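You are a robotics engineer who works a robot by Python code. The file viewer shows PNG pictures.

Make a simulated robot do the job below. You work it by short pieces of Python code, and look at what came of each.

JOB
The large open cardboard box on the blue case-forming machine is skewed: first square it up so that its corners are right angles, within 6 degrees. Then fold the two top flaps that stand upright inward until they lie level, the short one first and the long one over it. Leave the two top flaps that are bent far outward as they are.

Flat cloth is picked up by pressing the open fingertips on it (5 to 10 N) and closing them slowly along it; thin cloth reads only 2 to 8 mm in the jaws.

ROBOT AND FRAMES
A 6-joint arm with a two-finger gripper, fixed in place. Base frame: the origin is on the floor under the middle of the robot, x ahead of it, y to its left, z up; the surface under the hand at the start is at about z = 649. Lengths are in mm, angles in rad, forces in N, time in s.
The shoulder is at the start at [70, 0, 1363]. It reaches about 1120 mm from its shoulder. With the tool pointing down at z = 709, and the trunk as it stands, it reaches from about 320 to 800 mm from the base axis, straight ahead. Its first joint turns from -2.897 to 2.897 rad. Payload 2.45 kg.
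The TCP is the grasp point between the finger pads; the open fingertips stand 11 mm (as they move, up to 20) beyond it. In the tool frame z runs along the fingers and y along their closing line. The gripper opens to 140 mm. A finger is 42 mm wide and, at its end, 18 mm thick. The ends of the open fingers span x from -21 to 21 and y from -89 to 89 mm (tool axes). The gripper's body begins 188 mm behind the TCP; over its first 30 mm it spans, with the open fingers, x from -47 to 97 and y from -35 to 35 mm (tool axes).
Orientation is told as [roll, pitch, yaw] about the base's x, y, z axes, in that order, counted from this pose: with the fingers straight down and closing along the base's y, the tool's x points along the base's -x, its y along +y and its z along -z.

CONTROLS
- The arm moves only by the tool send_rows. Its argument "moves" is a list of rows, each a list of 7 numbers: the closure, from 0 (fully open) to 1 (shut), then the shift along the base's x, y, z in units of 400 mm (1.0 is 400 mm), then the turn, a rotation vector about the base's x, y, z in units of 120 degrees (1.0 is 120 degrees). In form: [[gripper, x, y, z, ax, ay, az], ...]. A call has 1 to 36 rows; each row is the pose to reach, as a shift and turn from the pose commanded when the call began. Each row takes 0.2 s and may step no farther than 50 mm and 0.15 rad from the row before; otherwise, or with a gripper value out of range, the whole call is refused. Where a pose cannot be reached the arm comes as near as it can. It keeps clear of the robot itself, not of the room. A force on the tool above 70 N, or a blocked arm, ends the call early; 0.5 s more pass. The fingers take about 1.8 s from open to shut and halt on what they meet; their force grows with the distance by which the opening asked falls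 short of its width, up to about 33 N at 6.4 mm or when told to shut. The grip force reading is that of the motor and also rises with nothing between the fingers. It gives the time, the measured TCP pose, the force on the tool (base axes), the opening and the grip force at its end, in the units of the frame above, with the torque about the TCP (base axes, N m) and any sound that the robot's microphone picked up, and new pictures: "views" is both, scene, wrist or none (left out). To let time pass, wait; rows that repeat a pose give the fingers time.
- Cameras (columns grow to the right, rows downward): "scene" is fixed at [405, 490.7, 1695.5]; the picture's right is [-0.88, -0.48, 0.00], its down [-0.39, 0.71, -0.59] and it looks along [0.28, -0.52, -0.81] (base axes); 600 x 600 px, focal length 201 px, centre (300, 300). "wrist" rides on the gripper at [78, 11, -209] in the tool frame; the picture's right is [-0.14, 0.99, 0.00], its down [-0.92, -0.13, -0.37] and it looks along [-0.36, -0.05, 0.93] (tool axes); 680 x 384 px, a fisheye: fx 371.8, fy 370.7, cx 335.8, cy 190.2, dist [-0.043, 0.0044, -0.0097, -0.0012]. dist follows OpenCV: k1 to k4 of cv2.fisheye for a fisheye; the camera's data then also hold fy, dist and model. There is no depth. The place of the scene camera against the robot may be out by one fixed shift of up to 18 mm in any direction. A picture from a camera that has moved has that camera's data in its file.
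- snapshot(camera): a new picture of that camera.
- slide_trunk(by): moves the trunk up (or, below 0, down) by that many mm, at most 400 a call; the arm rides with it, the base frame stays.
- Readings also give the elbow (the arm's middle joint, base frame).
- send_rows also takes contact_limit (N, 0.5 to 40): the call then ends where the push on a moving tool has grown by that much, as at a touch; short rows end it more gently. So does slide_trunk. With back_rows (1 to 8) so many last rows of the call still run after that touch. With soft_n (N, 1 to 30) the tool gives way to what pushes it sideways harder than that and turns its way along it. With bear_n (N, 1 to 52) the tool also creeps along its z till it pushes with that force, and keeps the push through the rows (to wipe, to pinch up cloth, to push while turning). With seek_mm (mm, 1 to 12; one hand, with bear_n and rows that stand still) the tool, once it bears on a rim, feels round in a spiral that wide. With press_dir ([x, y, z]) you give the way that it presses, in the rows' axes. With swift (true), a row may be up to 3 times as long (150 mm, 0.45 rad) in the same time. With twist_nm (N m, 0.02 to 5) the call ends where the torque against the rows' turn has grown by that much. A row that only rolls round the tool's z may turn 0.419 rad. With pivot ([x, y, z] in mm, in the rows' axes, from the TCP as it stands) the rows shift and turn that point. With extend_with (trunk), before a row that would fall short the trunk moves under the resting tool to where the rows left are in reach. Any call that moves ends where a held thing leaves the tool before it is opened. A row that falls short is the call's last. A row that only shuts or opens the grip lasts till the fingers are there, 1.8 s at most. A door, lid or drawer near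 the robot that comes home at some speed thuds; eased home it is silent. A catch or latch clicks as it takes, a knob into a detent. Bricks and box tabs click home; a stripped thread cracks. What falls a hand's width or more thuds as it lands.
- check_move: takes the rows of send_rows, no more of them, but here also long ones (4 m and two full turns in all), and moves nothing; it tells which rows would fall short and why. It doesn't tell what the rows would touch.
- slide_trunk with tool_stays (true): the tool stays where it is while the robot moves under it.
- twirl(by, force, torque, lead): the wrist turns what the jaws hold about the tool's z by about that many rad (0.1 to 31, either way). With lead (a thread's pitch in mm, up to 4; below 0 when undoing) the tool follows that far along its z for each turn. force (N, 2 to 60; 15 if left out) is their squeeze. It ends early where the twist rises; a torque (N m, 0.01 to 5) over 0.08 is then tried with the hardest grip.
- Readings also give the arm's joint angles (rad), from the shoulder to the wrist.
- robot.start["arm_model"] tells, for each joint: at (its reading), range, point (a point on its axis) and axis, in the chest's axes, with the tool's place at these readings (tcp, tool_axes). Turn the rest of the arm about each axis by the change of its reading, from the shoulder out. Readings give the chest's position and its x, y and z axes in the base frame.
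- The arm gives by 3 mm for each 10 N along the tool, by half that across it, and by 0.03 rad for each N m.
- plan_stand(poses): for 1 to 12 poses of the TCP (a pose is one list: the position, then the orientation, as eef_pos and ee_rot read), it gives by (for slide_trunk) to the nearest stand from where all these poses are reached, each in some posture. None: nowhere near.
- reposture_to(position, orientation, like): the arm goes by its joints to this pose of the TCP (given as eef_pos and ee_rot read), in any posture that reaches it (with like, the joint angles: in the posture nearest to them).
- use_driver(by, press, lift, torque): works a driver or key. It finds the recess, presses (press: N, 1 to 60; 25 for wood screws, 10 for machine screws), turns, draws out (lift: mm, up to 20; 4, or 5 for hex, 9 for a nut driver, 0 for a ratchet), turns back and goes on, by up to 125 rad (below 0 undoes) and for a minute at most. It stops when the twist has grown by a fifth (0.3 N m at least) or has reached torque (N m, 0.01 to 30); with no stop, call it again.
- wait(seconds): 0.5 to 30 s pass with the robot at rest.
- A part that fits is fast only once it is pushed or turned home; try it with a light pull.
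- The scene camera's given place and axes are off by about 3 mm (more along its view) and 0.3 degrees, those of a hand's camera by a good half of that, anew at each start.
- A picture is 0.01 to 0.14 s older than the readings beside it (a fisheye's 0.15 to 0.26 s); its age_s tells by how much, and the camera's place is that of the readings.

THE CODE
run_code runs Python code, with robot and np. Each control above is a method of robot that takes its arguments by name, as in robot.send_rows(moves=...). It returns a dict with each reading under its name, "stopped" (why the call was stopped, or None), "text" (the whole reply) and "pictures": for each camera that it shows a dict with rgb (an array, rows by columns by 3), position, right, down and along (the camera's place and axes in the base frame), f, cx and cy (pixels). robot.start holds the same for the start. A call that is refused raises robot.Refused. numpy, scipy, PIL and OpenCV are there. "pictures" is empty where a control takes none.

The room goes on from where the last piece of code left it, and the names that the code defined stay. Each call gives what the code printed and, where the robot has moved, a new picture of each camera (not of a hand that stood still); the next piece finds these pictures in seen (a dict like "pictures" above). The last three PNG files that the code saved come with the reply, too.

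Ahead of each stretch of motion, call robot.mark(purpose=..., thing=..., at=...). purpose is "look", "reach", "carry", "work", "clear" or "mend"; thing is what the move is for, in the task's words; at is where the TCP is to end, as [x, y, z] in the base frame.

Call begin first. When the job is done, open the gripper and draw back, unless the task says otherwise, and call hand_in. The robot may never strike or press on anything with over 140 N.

Request:
begin()

```text
The code runs in /workdir/runs/start0.
time_s: 0.0
eef_pos: [470.5, -110.4, 1442.2]
ee_rot: [0.001, 0.0, 0.0]
force: [0.2, 0.3, 0.2]
ft_torque: [0.01, -0.02, 0.03]
finger_gap: 140.0
grasp_force: 0.1
joint angles: [0.269, -0.023, 0.0, 1.742, 0.0, 1.424, -0.269]
elbow: [98.5, -7.4, 1779.5]
trunk travel left (down, up): [-173.0, 57.0]
chest position: [40.7, -0.7, 1363.2]
chest axes: [[1.0, -0.0002, 0.0], [0.0002, 1.0, 0.0], [0.0, 0.0, 1.0]]
at 0 s; pictures: scene, wrist
```

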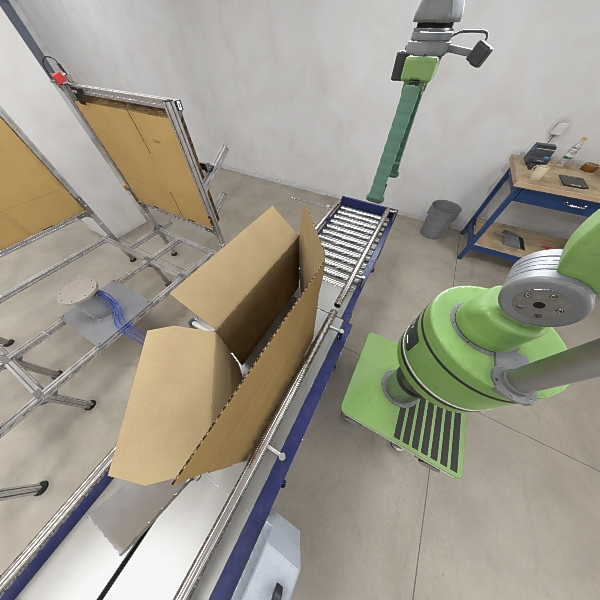

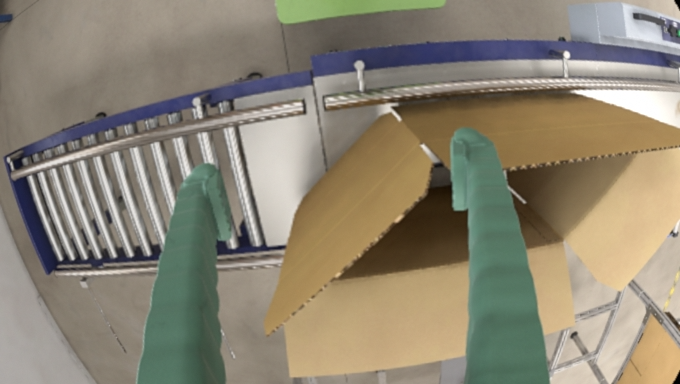

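```python
from PIL import Image
import cv2, os
S=robot.start
print(S.keys())
print(S['text'])
print(S['arm_model'])
for k,p in S['pictures'].items():
    print(k,{a:b for a,b in p.items() if a!='rgb'})
sc=S['pictures']['scene']; wr=S['pictures']['wrist']
Image.fromarray(sc['rgb']).crop((80,170,420,570)).resize((1190,1400),Image.LANCZOS).save('s0.png')
Image.fromarray(wr['rgb']).resize((1700,960),Image.LANCZOS).save('w0.png')
```

```text
dict_keys(['stopped', 'text', 'time_s', 'eef_pos', 'ee_rot', 'force', 'ft_torque', 'finger_gap', 'grasp_force', 'joint angles', 'elbow', 'trunk travel left (down, up)', 'chest position', 'chest axes', 'pictures', 'arm_model'])
time_s: 0.0
eef_pos: [470.5, -110.4, 1442.2]
ee_rot: [0.001, 0.0, 0.0]
force: [0.2, 0.3, 0.2]
ft_torque: [0.01, -0.02, 0.03]
finger_gap: 140.0
grasp_force: 0.1
joint angles: [0.269, -0.023, 0.0, 1.742, 0.0, 1.424, -0.269]
elbow: [98.5, -7.4, 1779.5]
trunk travel left (down, up): [-173.0, 57.0]
chest position: [40.7, -0.7, 1363.2]
chest axes: [[1.0, -0.0002, 0.0], [0.0002, 1.0, 0.0], [0.0, 0.0, 1.0]]
{'at': [0.26965, -0.02304, 0.0, 1.74114, 0.0, 1.42332, -0.26948], 'range': [[-2.86234, 2.86234], [-1.46608, 2.05949], [0.0, 0.0], [0.03491, 2.56563], [-2.86234, 2.86234], [-2.00713, 2.00713], [-3.00197, 3.00197]], 'point': [[30.0, 0.0, -175.0], [30.0, 0.0, 0.0], [27.2, 0.8, 124.8], [59.4, -8.1, 416.8], [182.2, -42.1, 438.4], [431.2, -110.8, 400.0], [431.2, -110.8, 330.0]], 'axis': [[0.0, 0.0, -1.0], [0.2663, 0.9639, 0.0], [0.0, 0.0, 0.0], [0.2663, 0.9639, 0.0], [0.9534, -0.2634, -0.1469], [0.2663, 0.9639, 0.0], [0.0, 0.0, -1.0]], 'slides': [False, False, False, False, False, False, False], 'tcp': [431.2, -110.9, 80.0], 'tool_axes': [[-1.0, 0.0002, 0.0], [0.0002, 1.0, 0.0], [0.0, 0.0, -1.0]]}
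scene {'position': array([ 405. ,  490.7, 1695.5]), 'right': array([-0.8781, -0.4786,  0.    ]), 'down': array([-0.3862,  0.7086, -0.5905]), 'along': array([ 0.2826, -0.5185, -0.8071]), 'f': 201.1, 'cx': 300.0, 'cy': 300.0, 'age_s': 0.037}
wrist {'position': array([ 391.4, -100. , 1652. ]), 'right': array([ 0.1361,  0.9907, -0.0016]), 'down': array([ 0.921 , -0.1259,  0.3686]), 'along': array([ 0.3649, -0.0517, -0.9296]), 'f': 371.8, 'cx': 335.8, 'cy': 190.2, 'fy': 370.7, 'dist': array([-0.043 ,  0.0044, -0.0097, -0.0012]), 'model': 'fisheye', 'age_s': 0.207}
at 0 s; pictures: s0.png, w0.png
```

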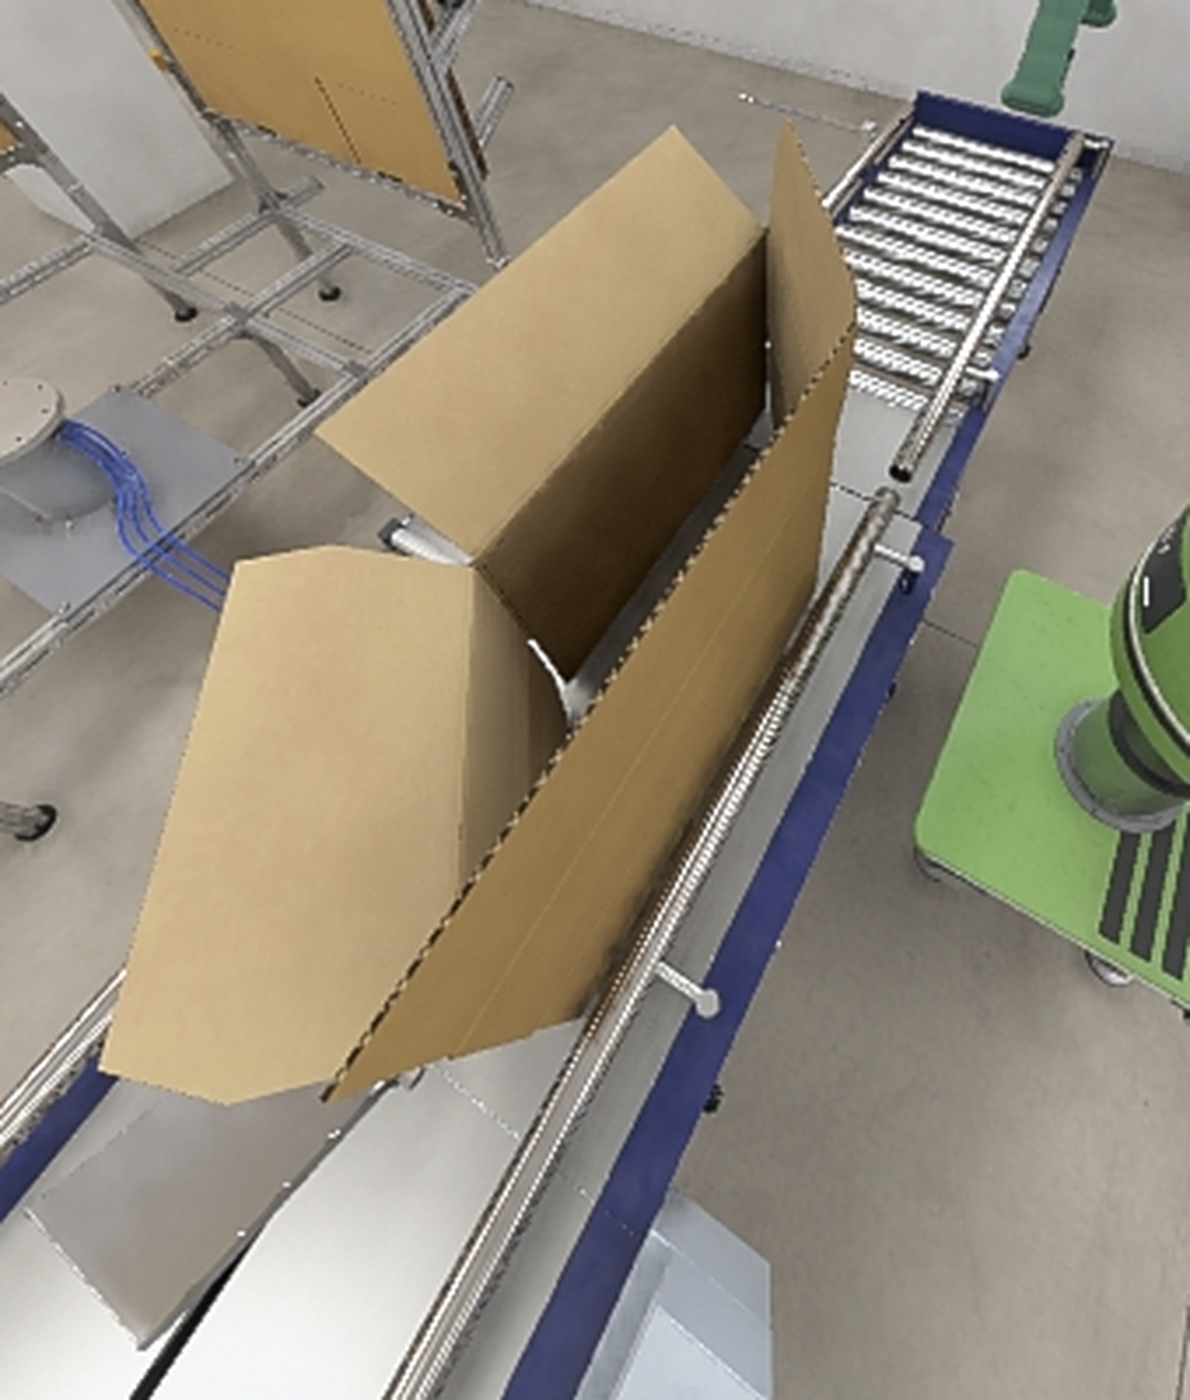

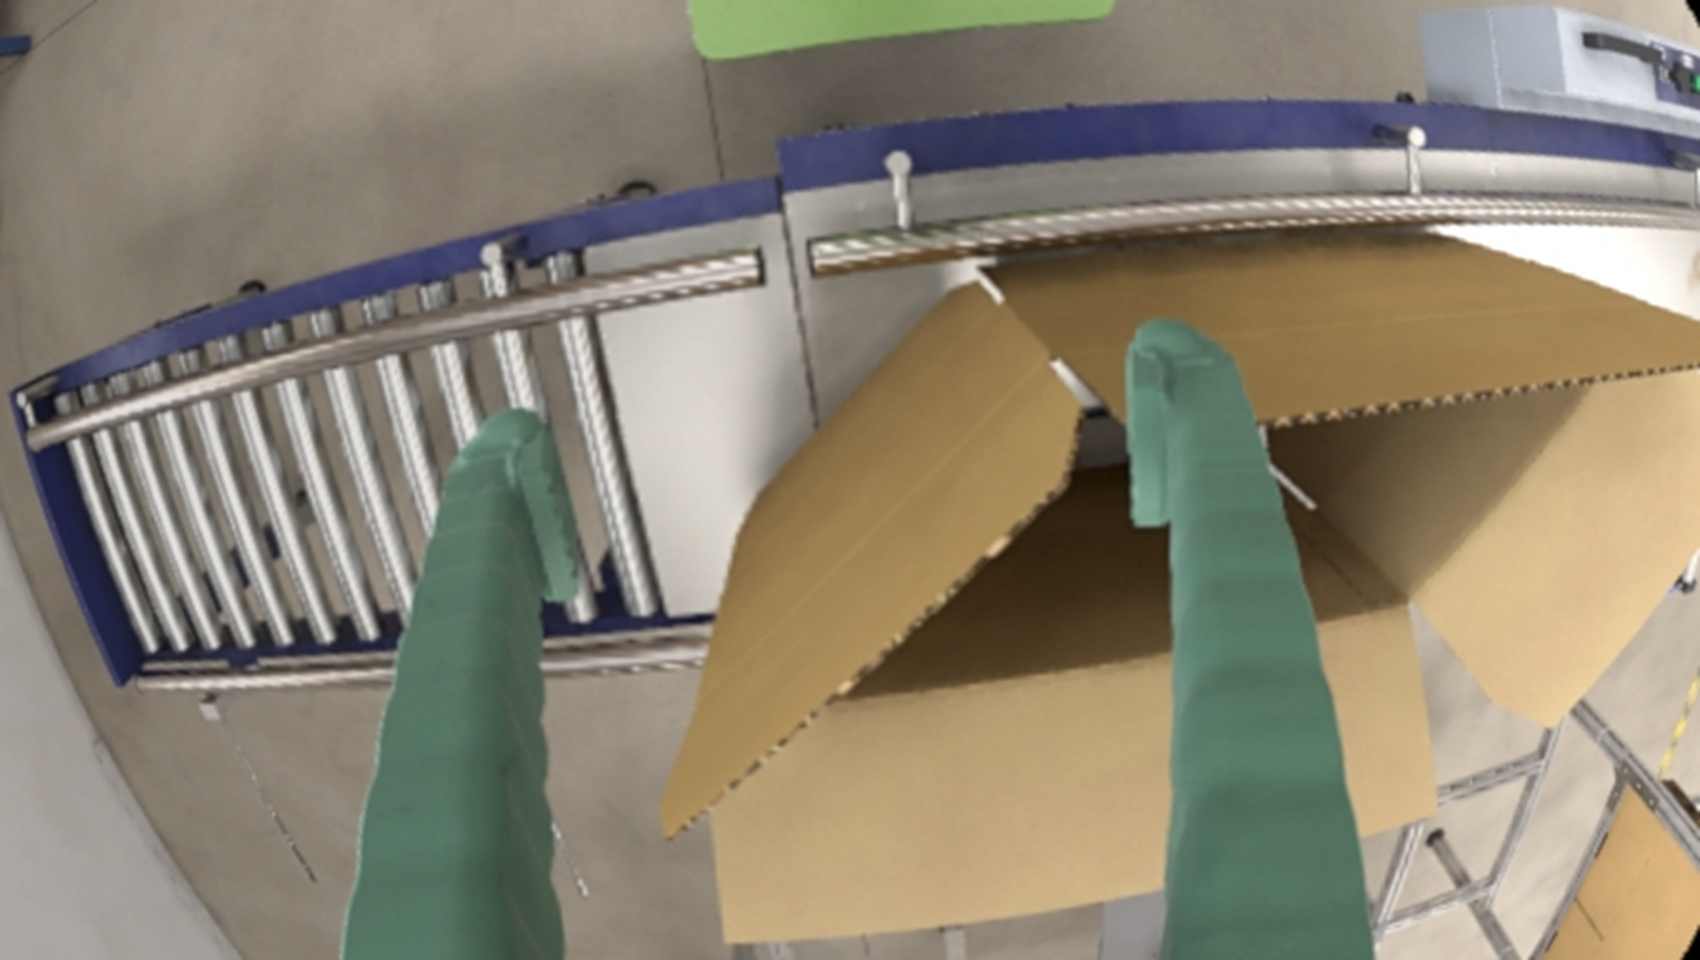

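```python
np.set_printoptions(precision=1,suppress=True,linewidth=150)
def ray(p,u,v):
    if p.get('model')=='fisheye':
        K=np.array([[p['f'],0,p['cx']],[0,p['fy'],p['cy']],[0,0,1.]])
        xd=(u-p['cx'])/p['f']; yd=(v-p['cy'])/p['fy']
        td=np.hypot(xd,yd); t=td; k=p['dist']
        for i in range(30):
            t=td/(1+k[0]*t**2+k[1]*t**4+k[2]*t**6+k[3]*t**8)
        s=np.sin(t)/max(td,1e-9)
        d=p['right']*xd*s+p['down']*yd*s+p['along']*np.cos(t)
    else:
        d=p['right']*(u-p['cx'])/p['f']+p['down']*(v-p['cy'])/p['f']+p['along']
    return np.array(p['position'],float),d/np.linalg.norm(d)
def proj(p,X):
    d=np.array(X,float)-p['position']
    x,y,z=d@p['right'],d@p['down'],d@p['along']
    if p.get('model')=='fisheye':
        r=np.hypot(x,y); t=np.arctan2(r,z); k=p['dist']
        td=t*(1+k[0]*t**2+k[1]*t**4+k[2]*t**6+k[3]*t**8)
        return np.stack([p['cx']+p['f']*td*x/r,p['cy']+p['fy']*td*y/r],-1)
    return np.stack([p['cx']+p['f']*x/z,p['cy']+p['f']*y/z],-1)
def tri(*obs):
    A=np.zeros((3,3));b=np.zeros(3);R=[]
    for p,u,v in obs:
        o,d=ray(p,u,v);M=np.eye(3)-np.outer(d,d);A+=M;b+=M@o;R.append((o,M))
    X=np.linalg.solve(A,b)
    return X,[round(float(np.linalg.norm(M@(X-o))),1) for o,M in R]
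def onz(p,u,v,z):
    o,d=ray(p,u,v);return o+d*(z-o[2])/d[2]
def crop(p,box,s,name,step=10):
    im=Image.fromarray(p['rgb'] if isinstance(p,dict) else p).crop(box)
    im=im.resize((int(im.width*s),int(im.height*s)),Image.BICUBIC)
    a=np.array(im)
    for u in range((box[0]//step+1)*step,box[2],step):
        x=int((u-box[0]+.5)*s);cv2.line(a,(x,0),(x,6),(255,0,0),1)
        if u%(2*step)==0:cv2.putText(a,str(u),(x-12,18),0,.4,(255,0,0),1)
    for v in range((box[1]//step+1)*step,box[3],step):
        y=int((v-box[1]+.5)*s);cv2.line(a,(0,y),(6,y),(255,0,0),1)
        if v%(2*step)==0:cv2.putText(a,str(v),(8,y+4),0,.4,(255,0,0),1)
    Image.fromarray(a).save(name)
s_=lambda x,y:(sc,80+x/3.5-.5,170+y/3.5-.5)
w_=lambda x,y:(wr,x/2.5-.5,y/2.5-.5)
P={'farL top corner':(s_(474,567),w_(1410,601)),
'far flap L tip':(s_(316,431),w_(1438,815)),
'far flap R tip':(s_(673,126),w_(724,943)),
'R flap far tip':(s_(787,118),w_(668,838)),
'L flap far tip':(s_(236,563),w_(1552,728)),
'L flap far chamf':(s_(330,546),w_(1498,706)),
'R flap near tip':(s_(853,280),w_(1068,478)),
'nearR top corner':(s_(830,455),w_(1052,358)),
'near flap R tip':(s_(855,325),w_(1130,436)),
'knob1':(s_(917,565),w_(898,162)),
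'knob2':(s_(708,1002),w_(1416,137)),
'rail end':(s_(888,495),w_(815,257)),
'near bottom L':(s_(585,1018),w_(1440,233)),
'near bottom R':(s_(817,590),w_(980,268)),
}
for k,v in P.items(): print(k,*tri(*v))
crop(sc,(250,190,360,350),8,'a.png');crop(sc,(150,380,310,520),8,'b.png');crop(wr,(360,70,680,300),5,'c.png')
```

```text
farL top corner [ 818.8  345.8 1054.1] [7.9, 7.9]
far flap L tip [ 961.   339.3 1183.3] [5.6, 5.6]
far flap R tip [ 974.8 -275.7 1172.6] [6.8, 6.8]
R flap far tip [ 790.3 -264.9 1236.1] [7.3, 7.3]
L flap far tip [ 907.1  464.2 1180.4] [7.8, 7.8]
L flap far chamf [ 888.3  411.3 1144.1] [5.4, 5.4]
R flap near tip [ 579.7  -13.8 1248.1] [13.2, 13.2]
nearR top corner [ 574.3   25.8 1024.8] [6.1, 6.1]
near flap R tip [ 563.3   22.5 1231.6] [8.4, 8.4]
knob1 [440.4 -50.8 738.5] [9.4, 9.4]
knob2 [440.7 546.2 740.1] [11.8, 11.8]
rail end [ 526.1 -144.   741.3] [11.4, 11.4]
near bottom L [562.3 629.6 671.4] [9.0, 9.0]
near bottom R [567.6  26.5 666.3] [8.6, 8.6]
at 0 s; pictures: a.png, b.png, c.png
```

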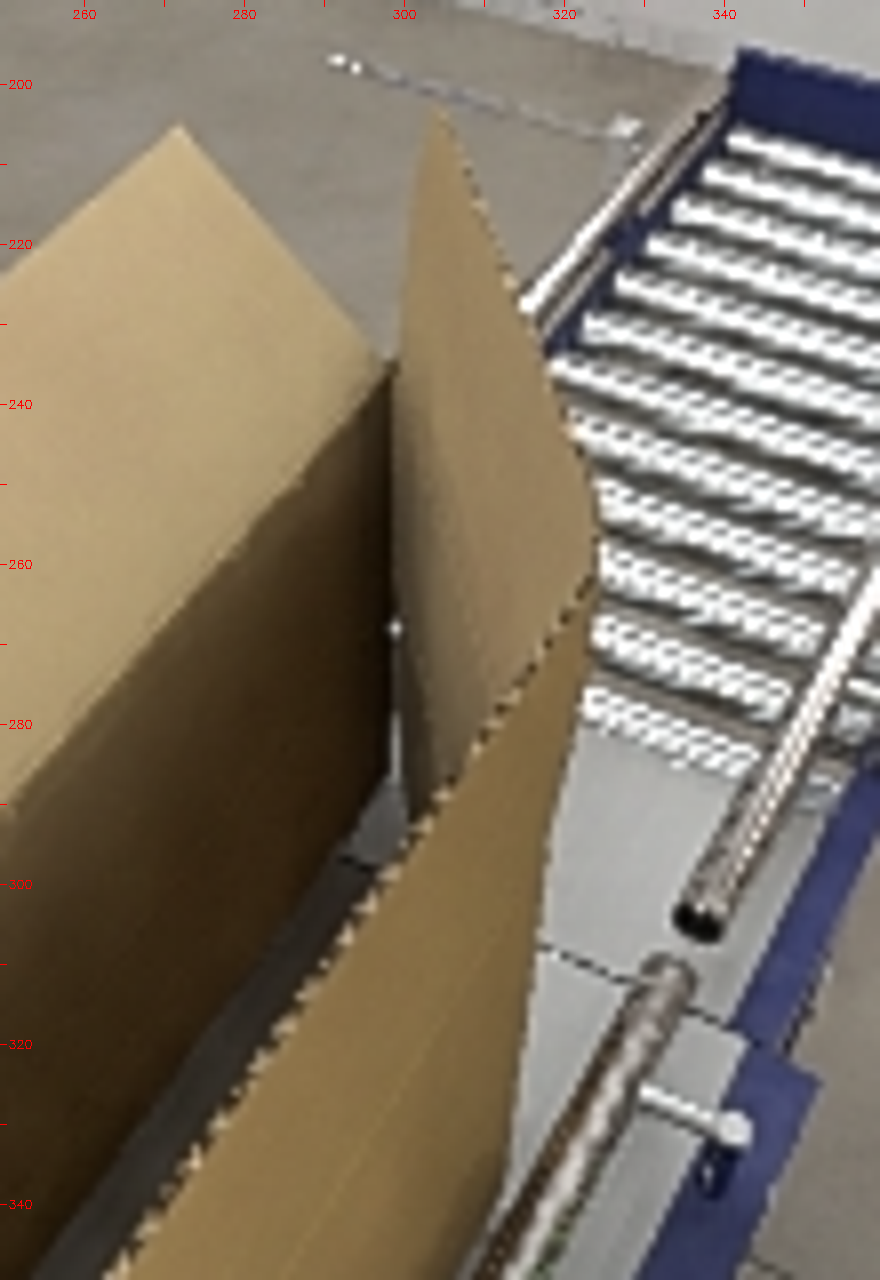

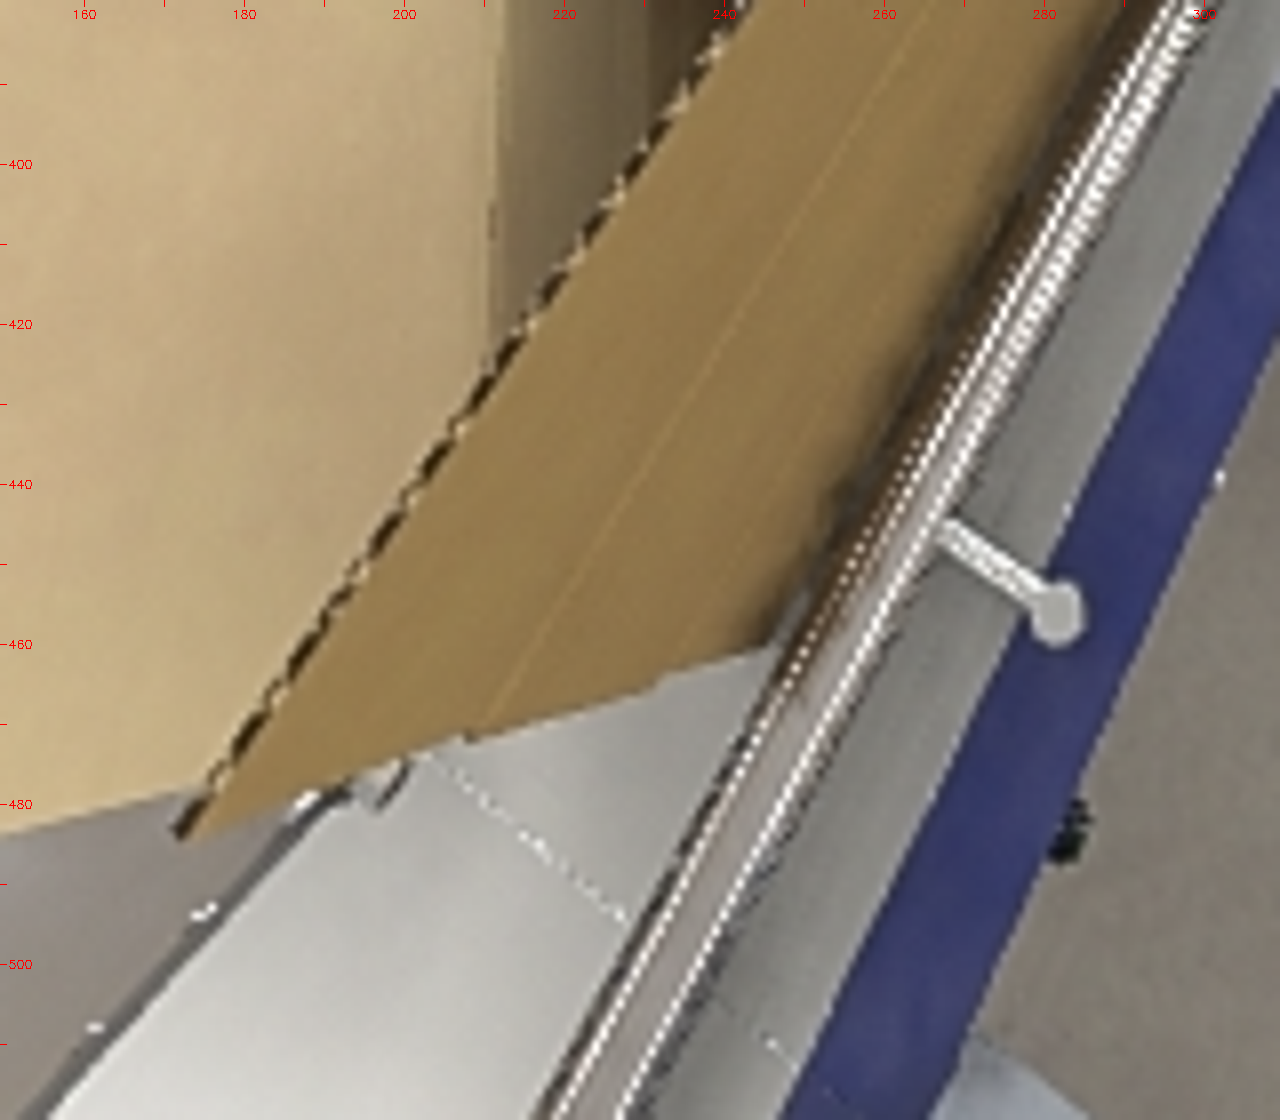

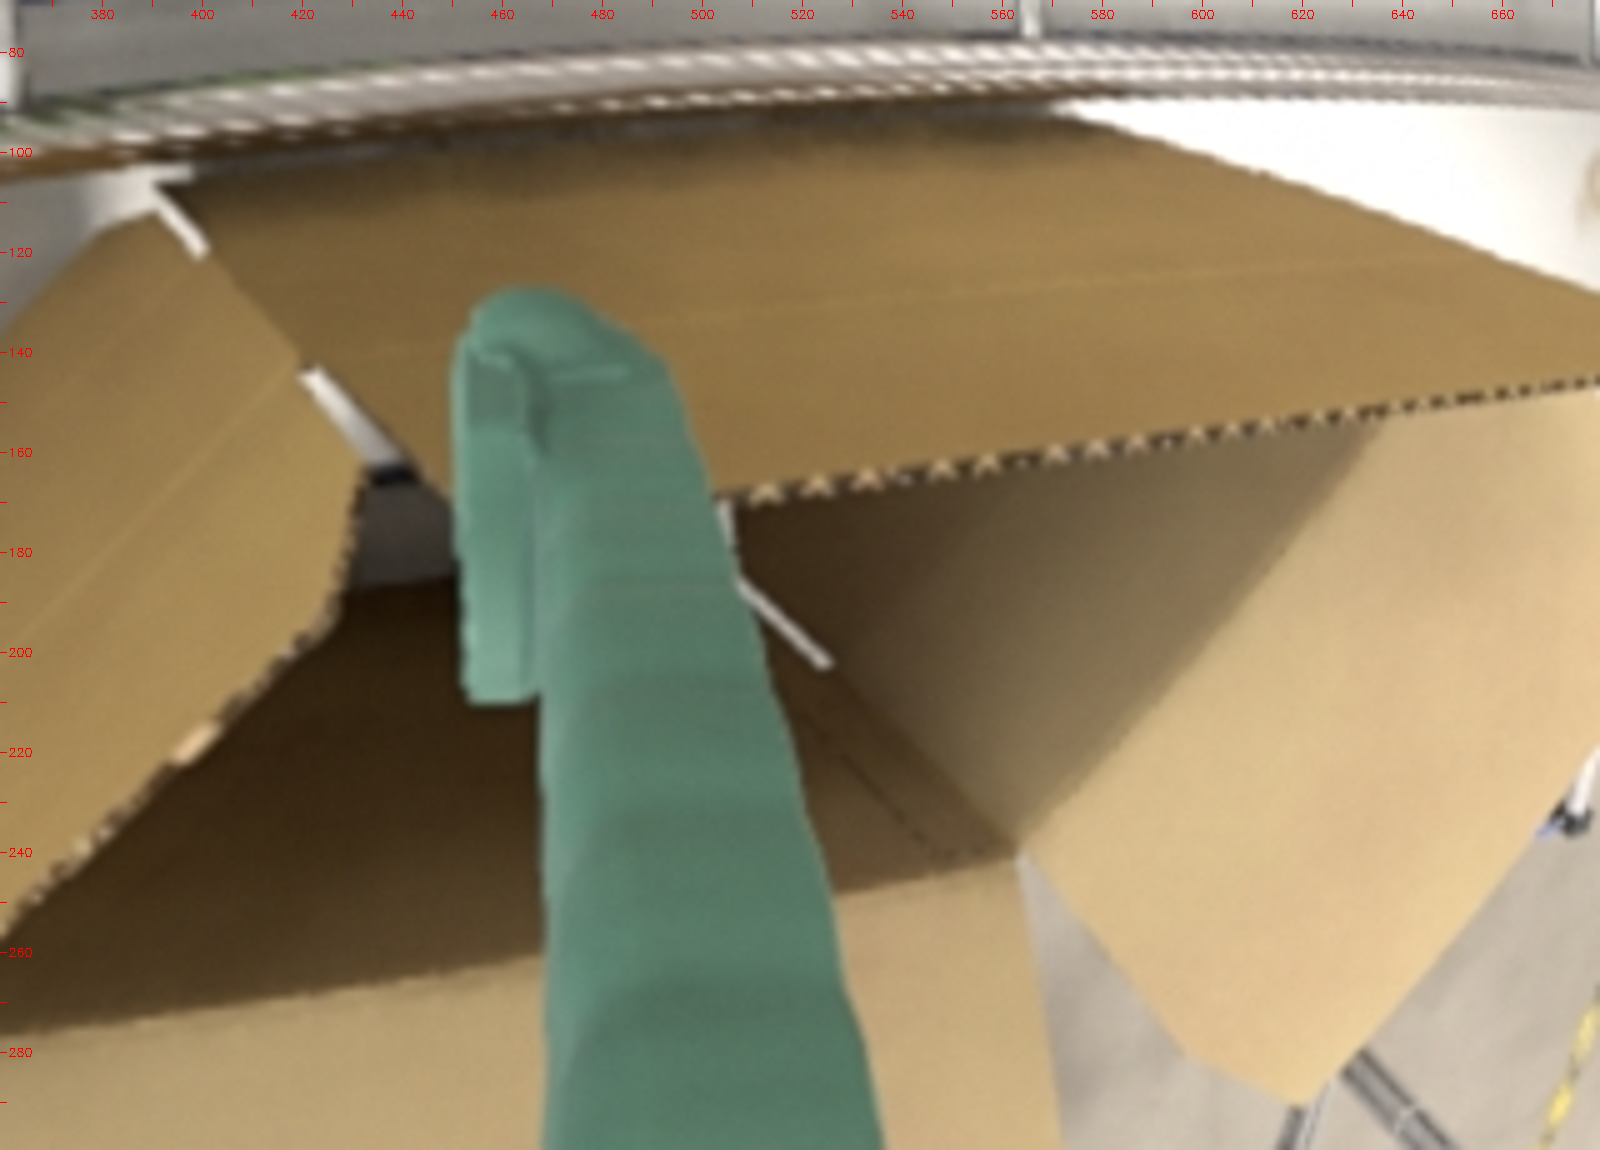

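```python
crop(sc,(350,0,510,220),6,'a.png');crop(sc,(100,280,270,500),6,'b.png');crop(wr,(250,90,470,384),4.5,'c.png')
T=np.array(S['eef_pos'])
for dy in (-89,-70,70,89):
  for dx in(-21,21): print(dx,dy,proj(sc,T+[dx,dy,-11]),proj(wr,T+[dx,dy,-11]))
print(onz(sc,100,597,649),onz(sc,150,533,649),onz(wr,438,164,649))
```

```text
-21 -89 [400.3 179.4] [198.7 166.9]
21 -89 [385.9 176.3] [214.1 223.7]
-21 -70 [398.9 182. ] [224.8 162.7]
21 -70 [384.2 178.8] [239.3 220.9]
-21 70 [386.3 204.7] [443.3 133.9]
21 70 [369.8 200.6] [445.8 195.2]
-21 89 [384.3 208.3] [471.1 131. ]
21 89 [367.6 204. ] [472.1 191.5]
[ 769.9 1116.4  649. ] [748.9 953.5 649. ] [743.9 149.9 649. ]
at 0 s; pictures: a.png, b.png, c.png
```

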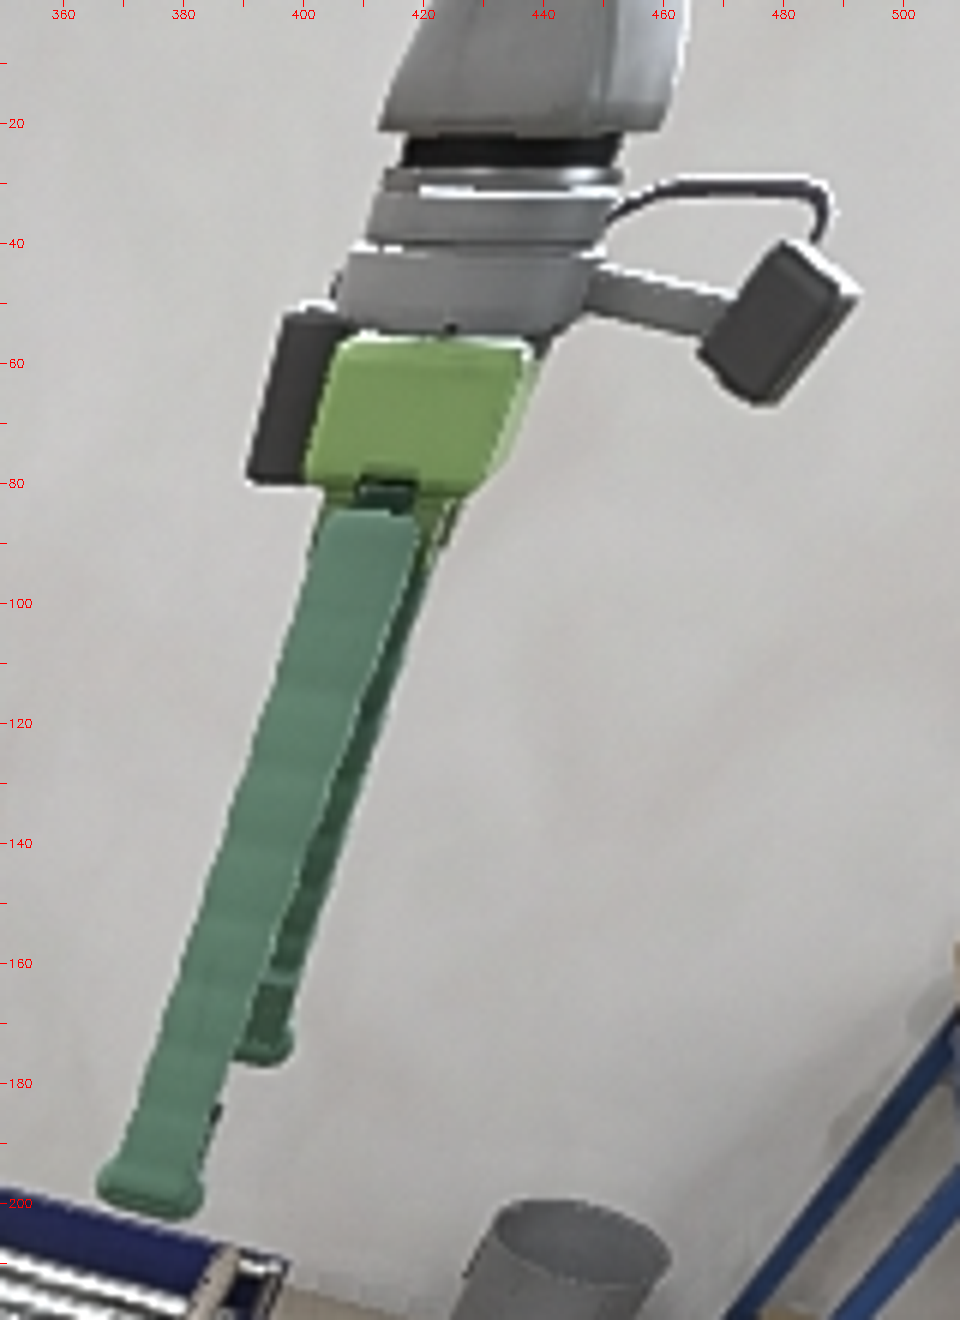

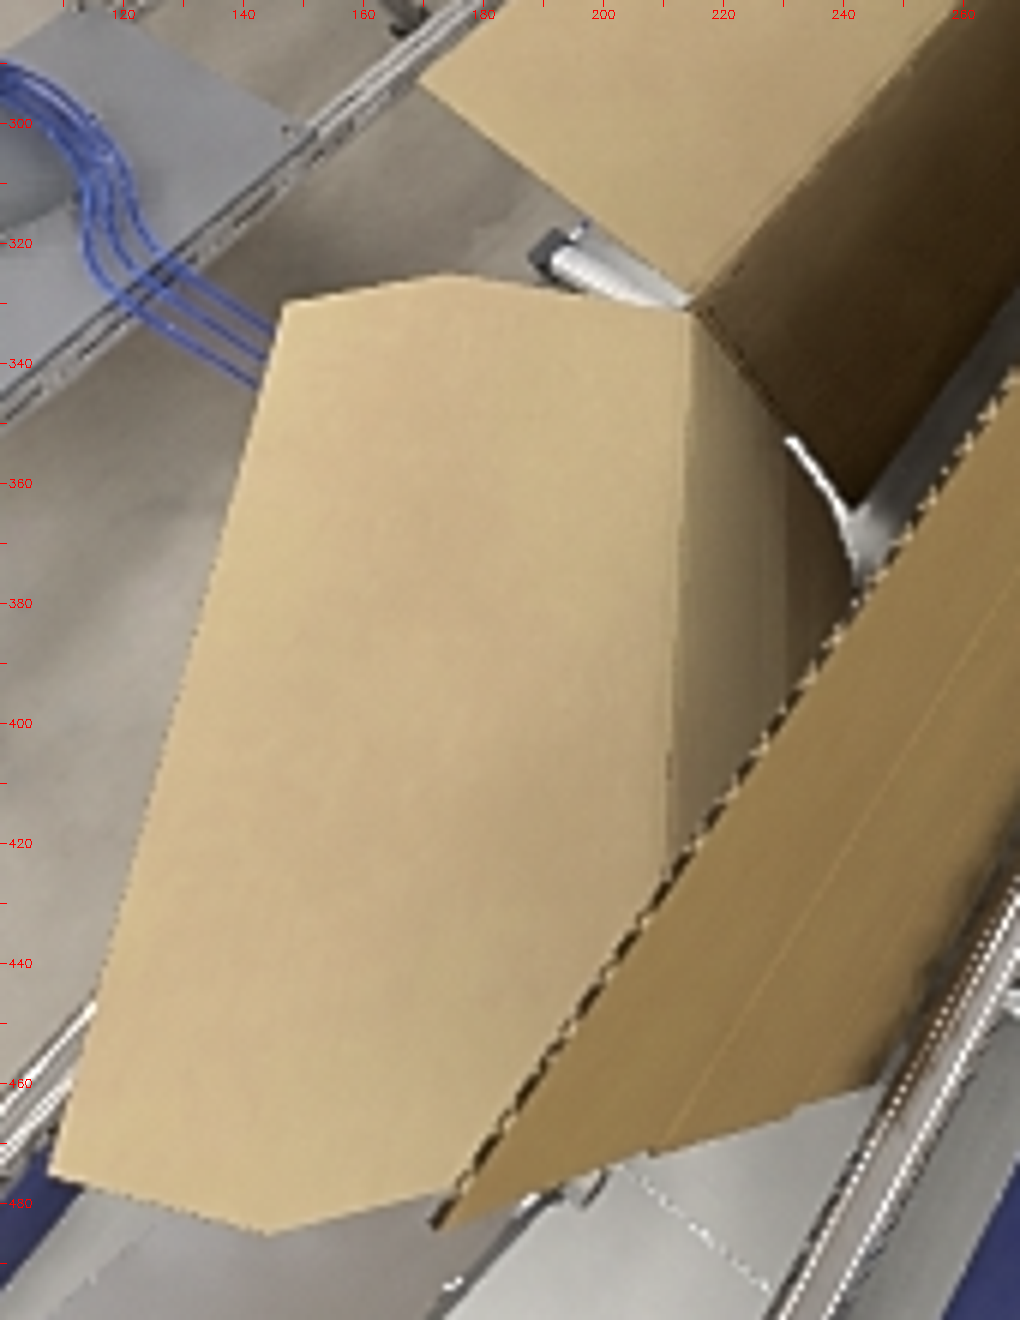

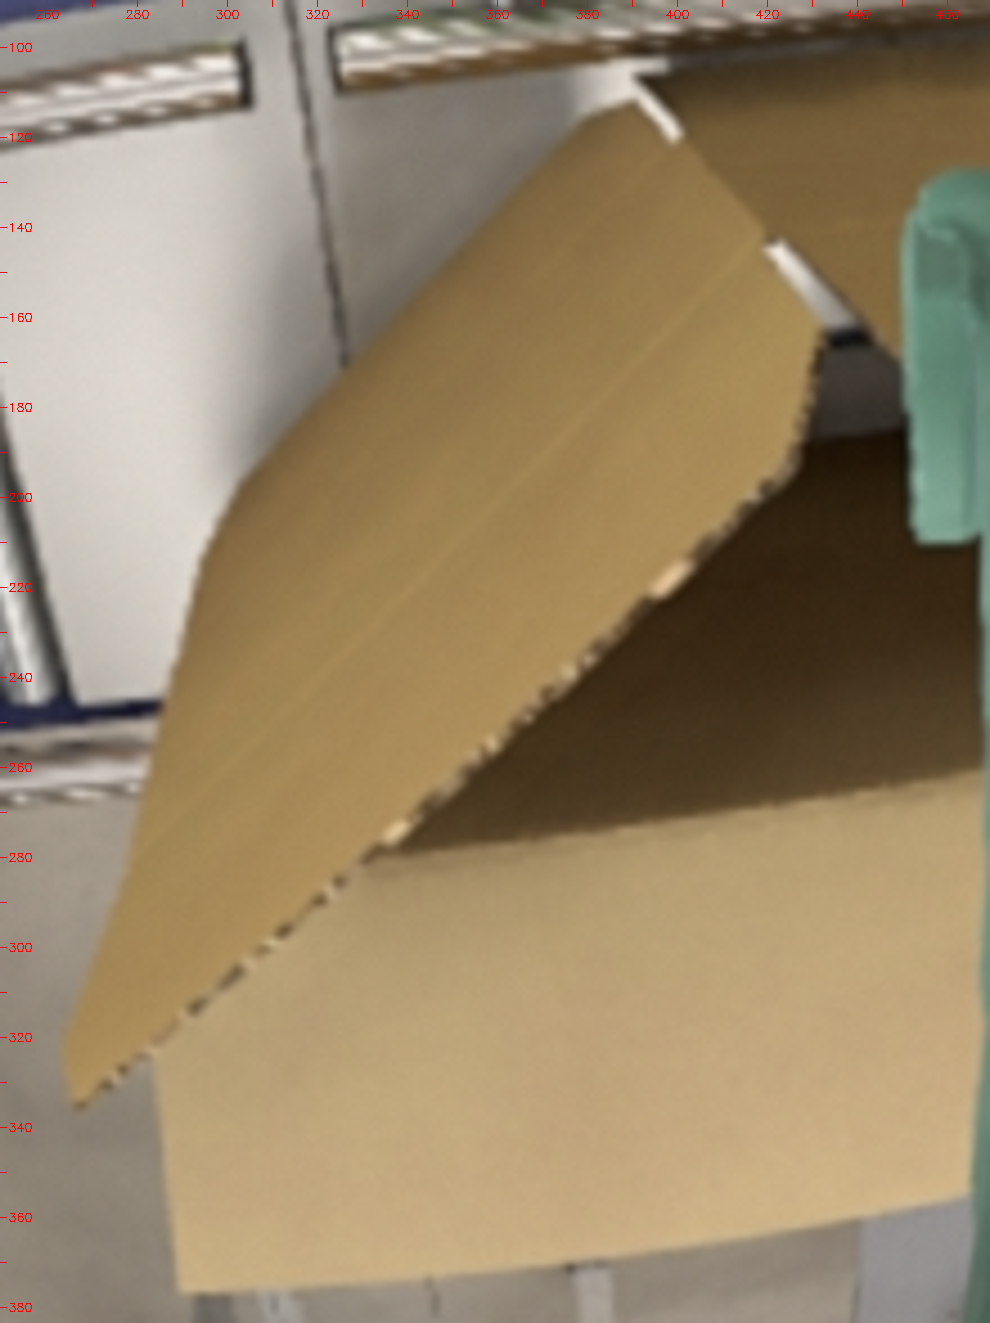

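```python
from scipy.optimize import least_squares
from scipy.spatial.transform import Rotation as Rot
Z=np.array([0,0,1.])
names=['x0','y0','yaw','sk','L','W','H','F','aN','aR','aF','aL','ch','cv','g','sx','sy','sz','r1','r2','r3']
q0=dict(x0=567,y0=25,yaw=0,sk=-49,L=610,W=380,H=1045,F=190,aN=0,aR=0,aF=-50,aL=-50,ch=30,cv=65,g=4,sx=0,sy=0,sz=0,r1=0,r2=0,r3=0)
def model(q):
    r=np.radians
    eL=np.array([-np.sin(r(q['yaw'])),np.cos(r(q['yaw'])),0]); nL=np.cross(eL,Z)
    a=r(q['yaw']+q['sk']); eW=np.array([np.cos(a),np.sin(a),0]); nW=np.cross(Z,eW)
    M={}
    M['NR']=np.array([q['x0'],q['y0'],q['H']]);M['NL']=M['NR']+q['L']*eL
    M['FR']=M['NR']+q['W']*eW;M['FL']=M['NL']+q['W']*eW
    for k in ('NR','NL','FR','FL'):
        M[k+'b']=M[k]*[1,1,0]+[0,0,649]; M[k+'m']=M[k+'b']+Z*q['F']
    g=q['g']
    for nm,A,B,e,n in (('N','NR','NL',eL,nL),('F','FR','FL',eL,-nL),('R','NR','FR',eW,nW),('L','NL','FL',eW,-nW)):
        t=r(q['a'+nm]);d=Z*np.cos(t)+n*np.sin(t)
        c=q['ch'] if nm in 'RL' else 0
        M[nm+'t0']=M[A]+d*q['F']+e*(g+c);M[nm+'t1']=M[B]+d*q['F']-e*(g+c)
        M[nm+'c0']=M[A]+d*(q['F']-q['cv'])+e*g;M[nm+'c1']=M[B]+d*(q['F']-q['cv'])-e*g
    return M
def fixsc(p,q):
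    p=dict(p);p['position']=p['position']+np.array([q['sx'],q['sy'],q['sz']])
    R=Rot.from_rotvec(np.radians([q['r1'],q['r2'],q['r3']]))
    for k in('right','down','along'):p[k]=R.apply(np.array(p[k]))
    return p
os_={'FL':(214.8,331),'Ft1':(169.3,292.7),'Ft0':(272,205),'Rt1':(304.2,202.6),'FR':(298.5,234.7),'Lt1':(146.7,329.8),'Lc1':(174,325),'Lt0':(107.6,475),'Lc0':(144,485.3),'Nt1':(172,484),'NL':(207.8,472),'NLb':(245.5,460),'NLm':(231.5,465),'FLm':(231,352.3),'FLb':(241.7,365),'Nt0':(324,262),'NRb':(313,337),'Rt0':(323.6,251)}
ow_={'FL':(563.5,240),'Ft1':(574.7,325.5),'Ft0':(289.3,377),'Rt1':(267,335.3),'Rt0':(426,193),'NR':(421,143.5),'NRm':(400.5,120.5),'NRb':(390,106.7),'Lt1':(620,291),'Lc1':(597,281),'FLm':(525,203),'NLb':(571,92)}
def res(x):
    q=dict(zip(names,x));M=model(q);p=fixsc(sc,q);r=[]
    for k,v in os_.items():r+=list(proj(p,M[k])-v)
    for k,v in ow_.items():r+=list((proj(wr,M[k])-v)/1.3)
    r+=list((proj(p,T+[0,80,-10])-[374.5,201.5])/1.5)+list((proj(p,T+[0,-76,-10])-[391,176])/1.5)
    r+=[q['sx']/12,q['sy']/12,q['sz']/12,q['r1']/.3,q['r2']/.3,q['r3']/.3,(q['g']-4)/2]
    return np.array(r)
f=least_squares(res,[q0[k] for k in names]);Q=dict(zip(names,f.x))
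sd=np.sqrt(np.diag(np.linalg.inv(f.jac.T@f.jac)))
for k,s in zip(names,sd):print(k,round(Q[k],1),'+-',round(s,1))
print(f.fun)
def overlay(p,q,name,box=None,s=3):
    if p.get('model')!='fisheye':p=fixsc(p,q)
    M=model(q);h,w=p['rgb'].shape[:2];box=box or (0,0,w,h)
    a=np.array(Image.fromarray(p['rgb']).crop(box).resize((int((box[2]-box[0])*s),int((box[3]-box[1])*s)),Image.BICUBIC))
    Ls=[['NR','NL','FL','FR','NR'],['NR','NRb','NLb','NL'],['NR','Nt0','Nt1','NL'],['FR','Ft0','Ft1','FL'],['NR','Rc0','Rt0','Rt1','Rc1','FR'],['NL','Lc0','Lt0','Lt1','Lc1','FL'],['NRb','FRb','FR']]
    for l in Ls:
        for A,B in zip(l,l[1:]):
            X=M[A]+np.linspace(0,1,20)[:,None]*(M[B]-M[A]);uv=(proj(p,X)-box[:2]+.5)*s
            cv2.polylines(a,[np.clip(uv,-9999,9999).astype(np.int32)],False,(255,0,0),1,cv2.LINE_AA)
    Image.fromarray(a).save(name)
overlay(sc,Q,'a.png',(80,170,420,520),3.5);overlay(wr,Q,'b.png',None,2.5)
```

```text
x0 562.7 +- 1.4
y0 22.2 +- 1.2
yaw 0.1 +- 0.2
sk -49.8 +- 0.2
L 616.7 +- 2.7
W 388.8 +- 2.2
H 1049.9 +- 2.7
F 192.2 +- 1.9
aN -2.7 +- 0.6
aR -5.2 +- 0.5
aF -48.1 +- 1.4
aL -48.9 +- 1.6
ch 29.5 +- 1.3
cv 63.0 +- 1.6
g 4.7 +- 1.0
sx -12.9 +- 2.8
sy -5.0 +- 3.5
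sz -3.2 +- 2.3
r1 0.3 +- 0.2
r2 0.3 +- 0.2
r3 0.2 +- 0.2
[ 0.2 -0.3 -0.3 -0.6  0.3 -0.6  0.3 -0.6  0.5  0.8  0.4  0.1 -0.3  0.   0.5  0.3  0.   0.1 -0.1  0.1  0.4 -0.5 -0.9  0.9  0.1 -0.4  0.2  0.3 -0.2
  1.4  0.4 -1.2 -0.4  0.9  1.2  0.4 -1.   0.3 -0.4 -0.5  0.6 -0.3  0.7  0.6 -0.4  0.3  0.2  0.   0.4 -0.1 -0.6  0.4  0.   0.  -0.2 -0.3 -0.8 -0.2
  2.4  1.5 -1.4 -0.4 -1.6  0.1 -1.1 -0.4 -0.3  1.   1.1  0.7  0.4]
at 0 s; pictures: a.png, b.png
```

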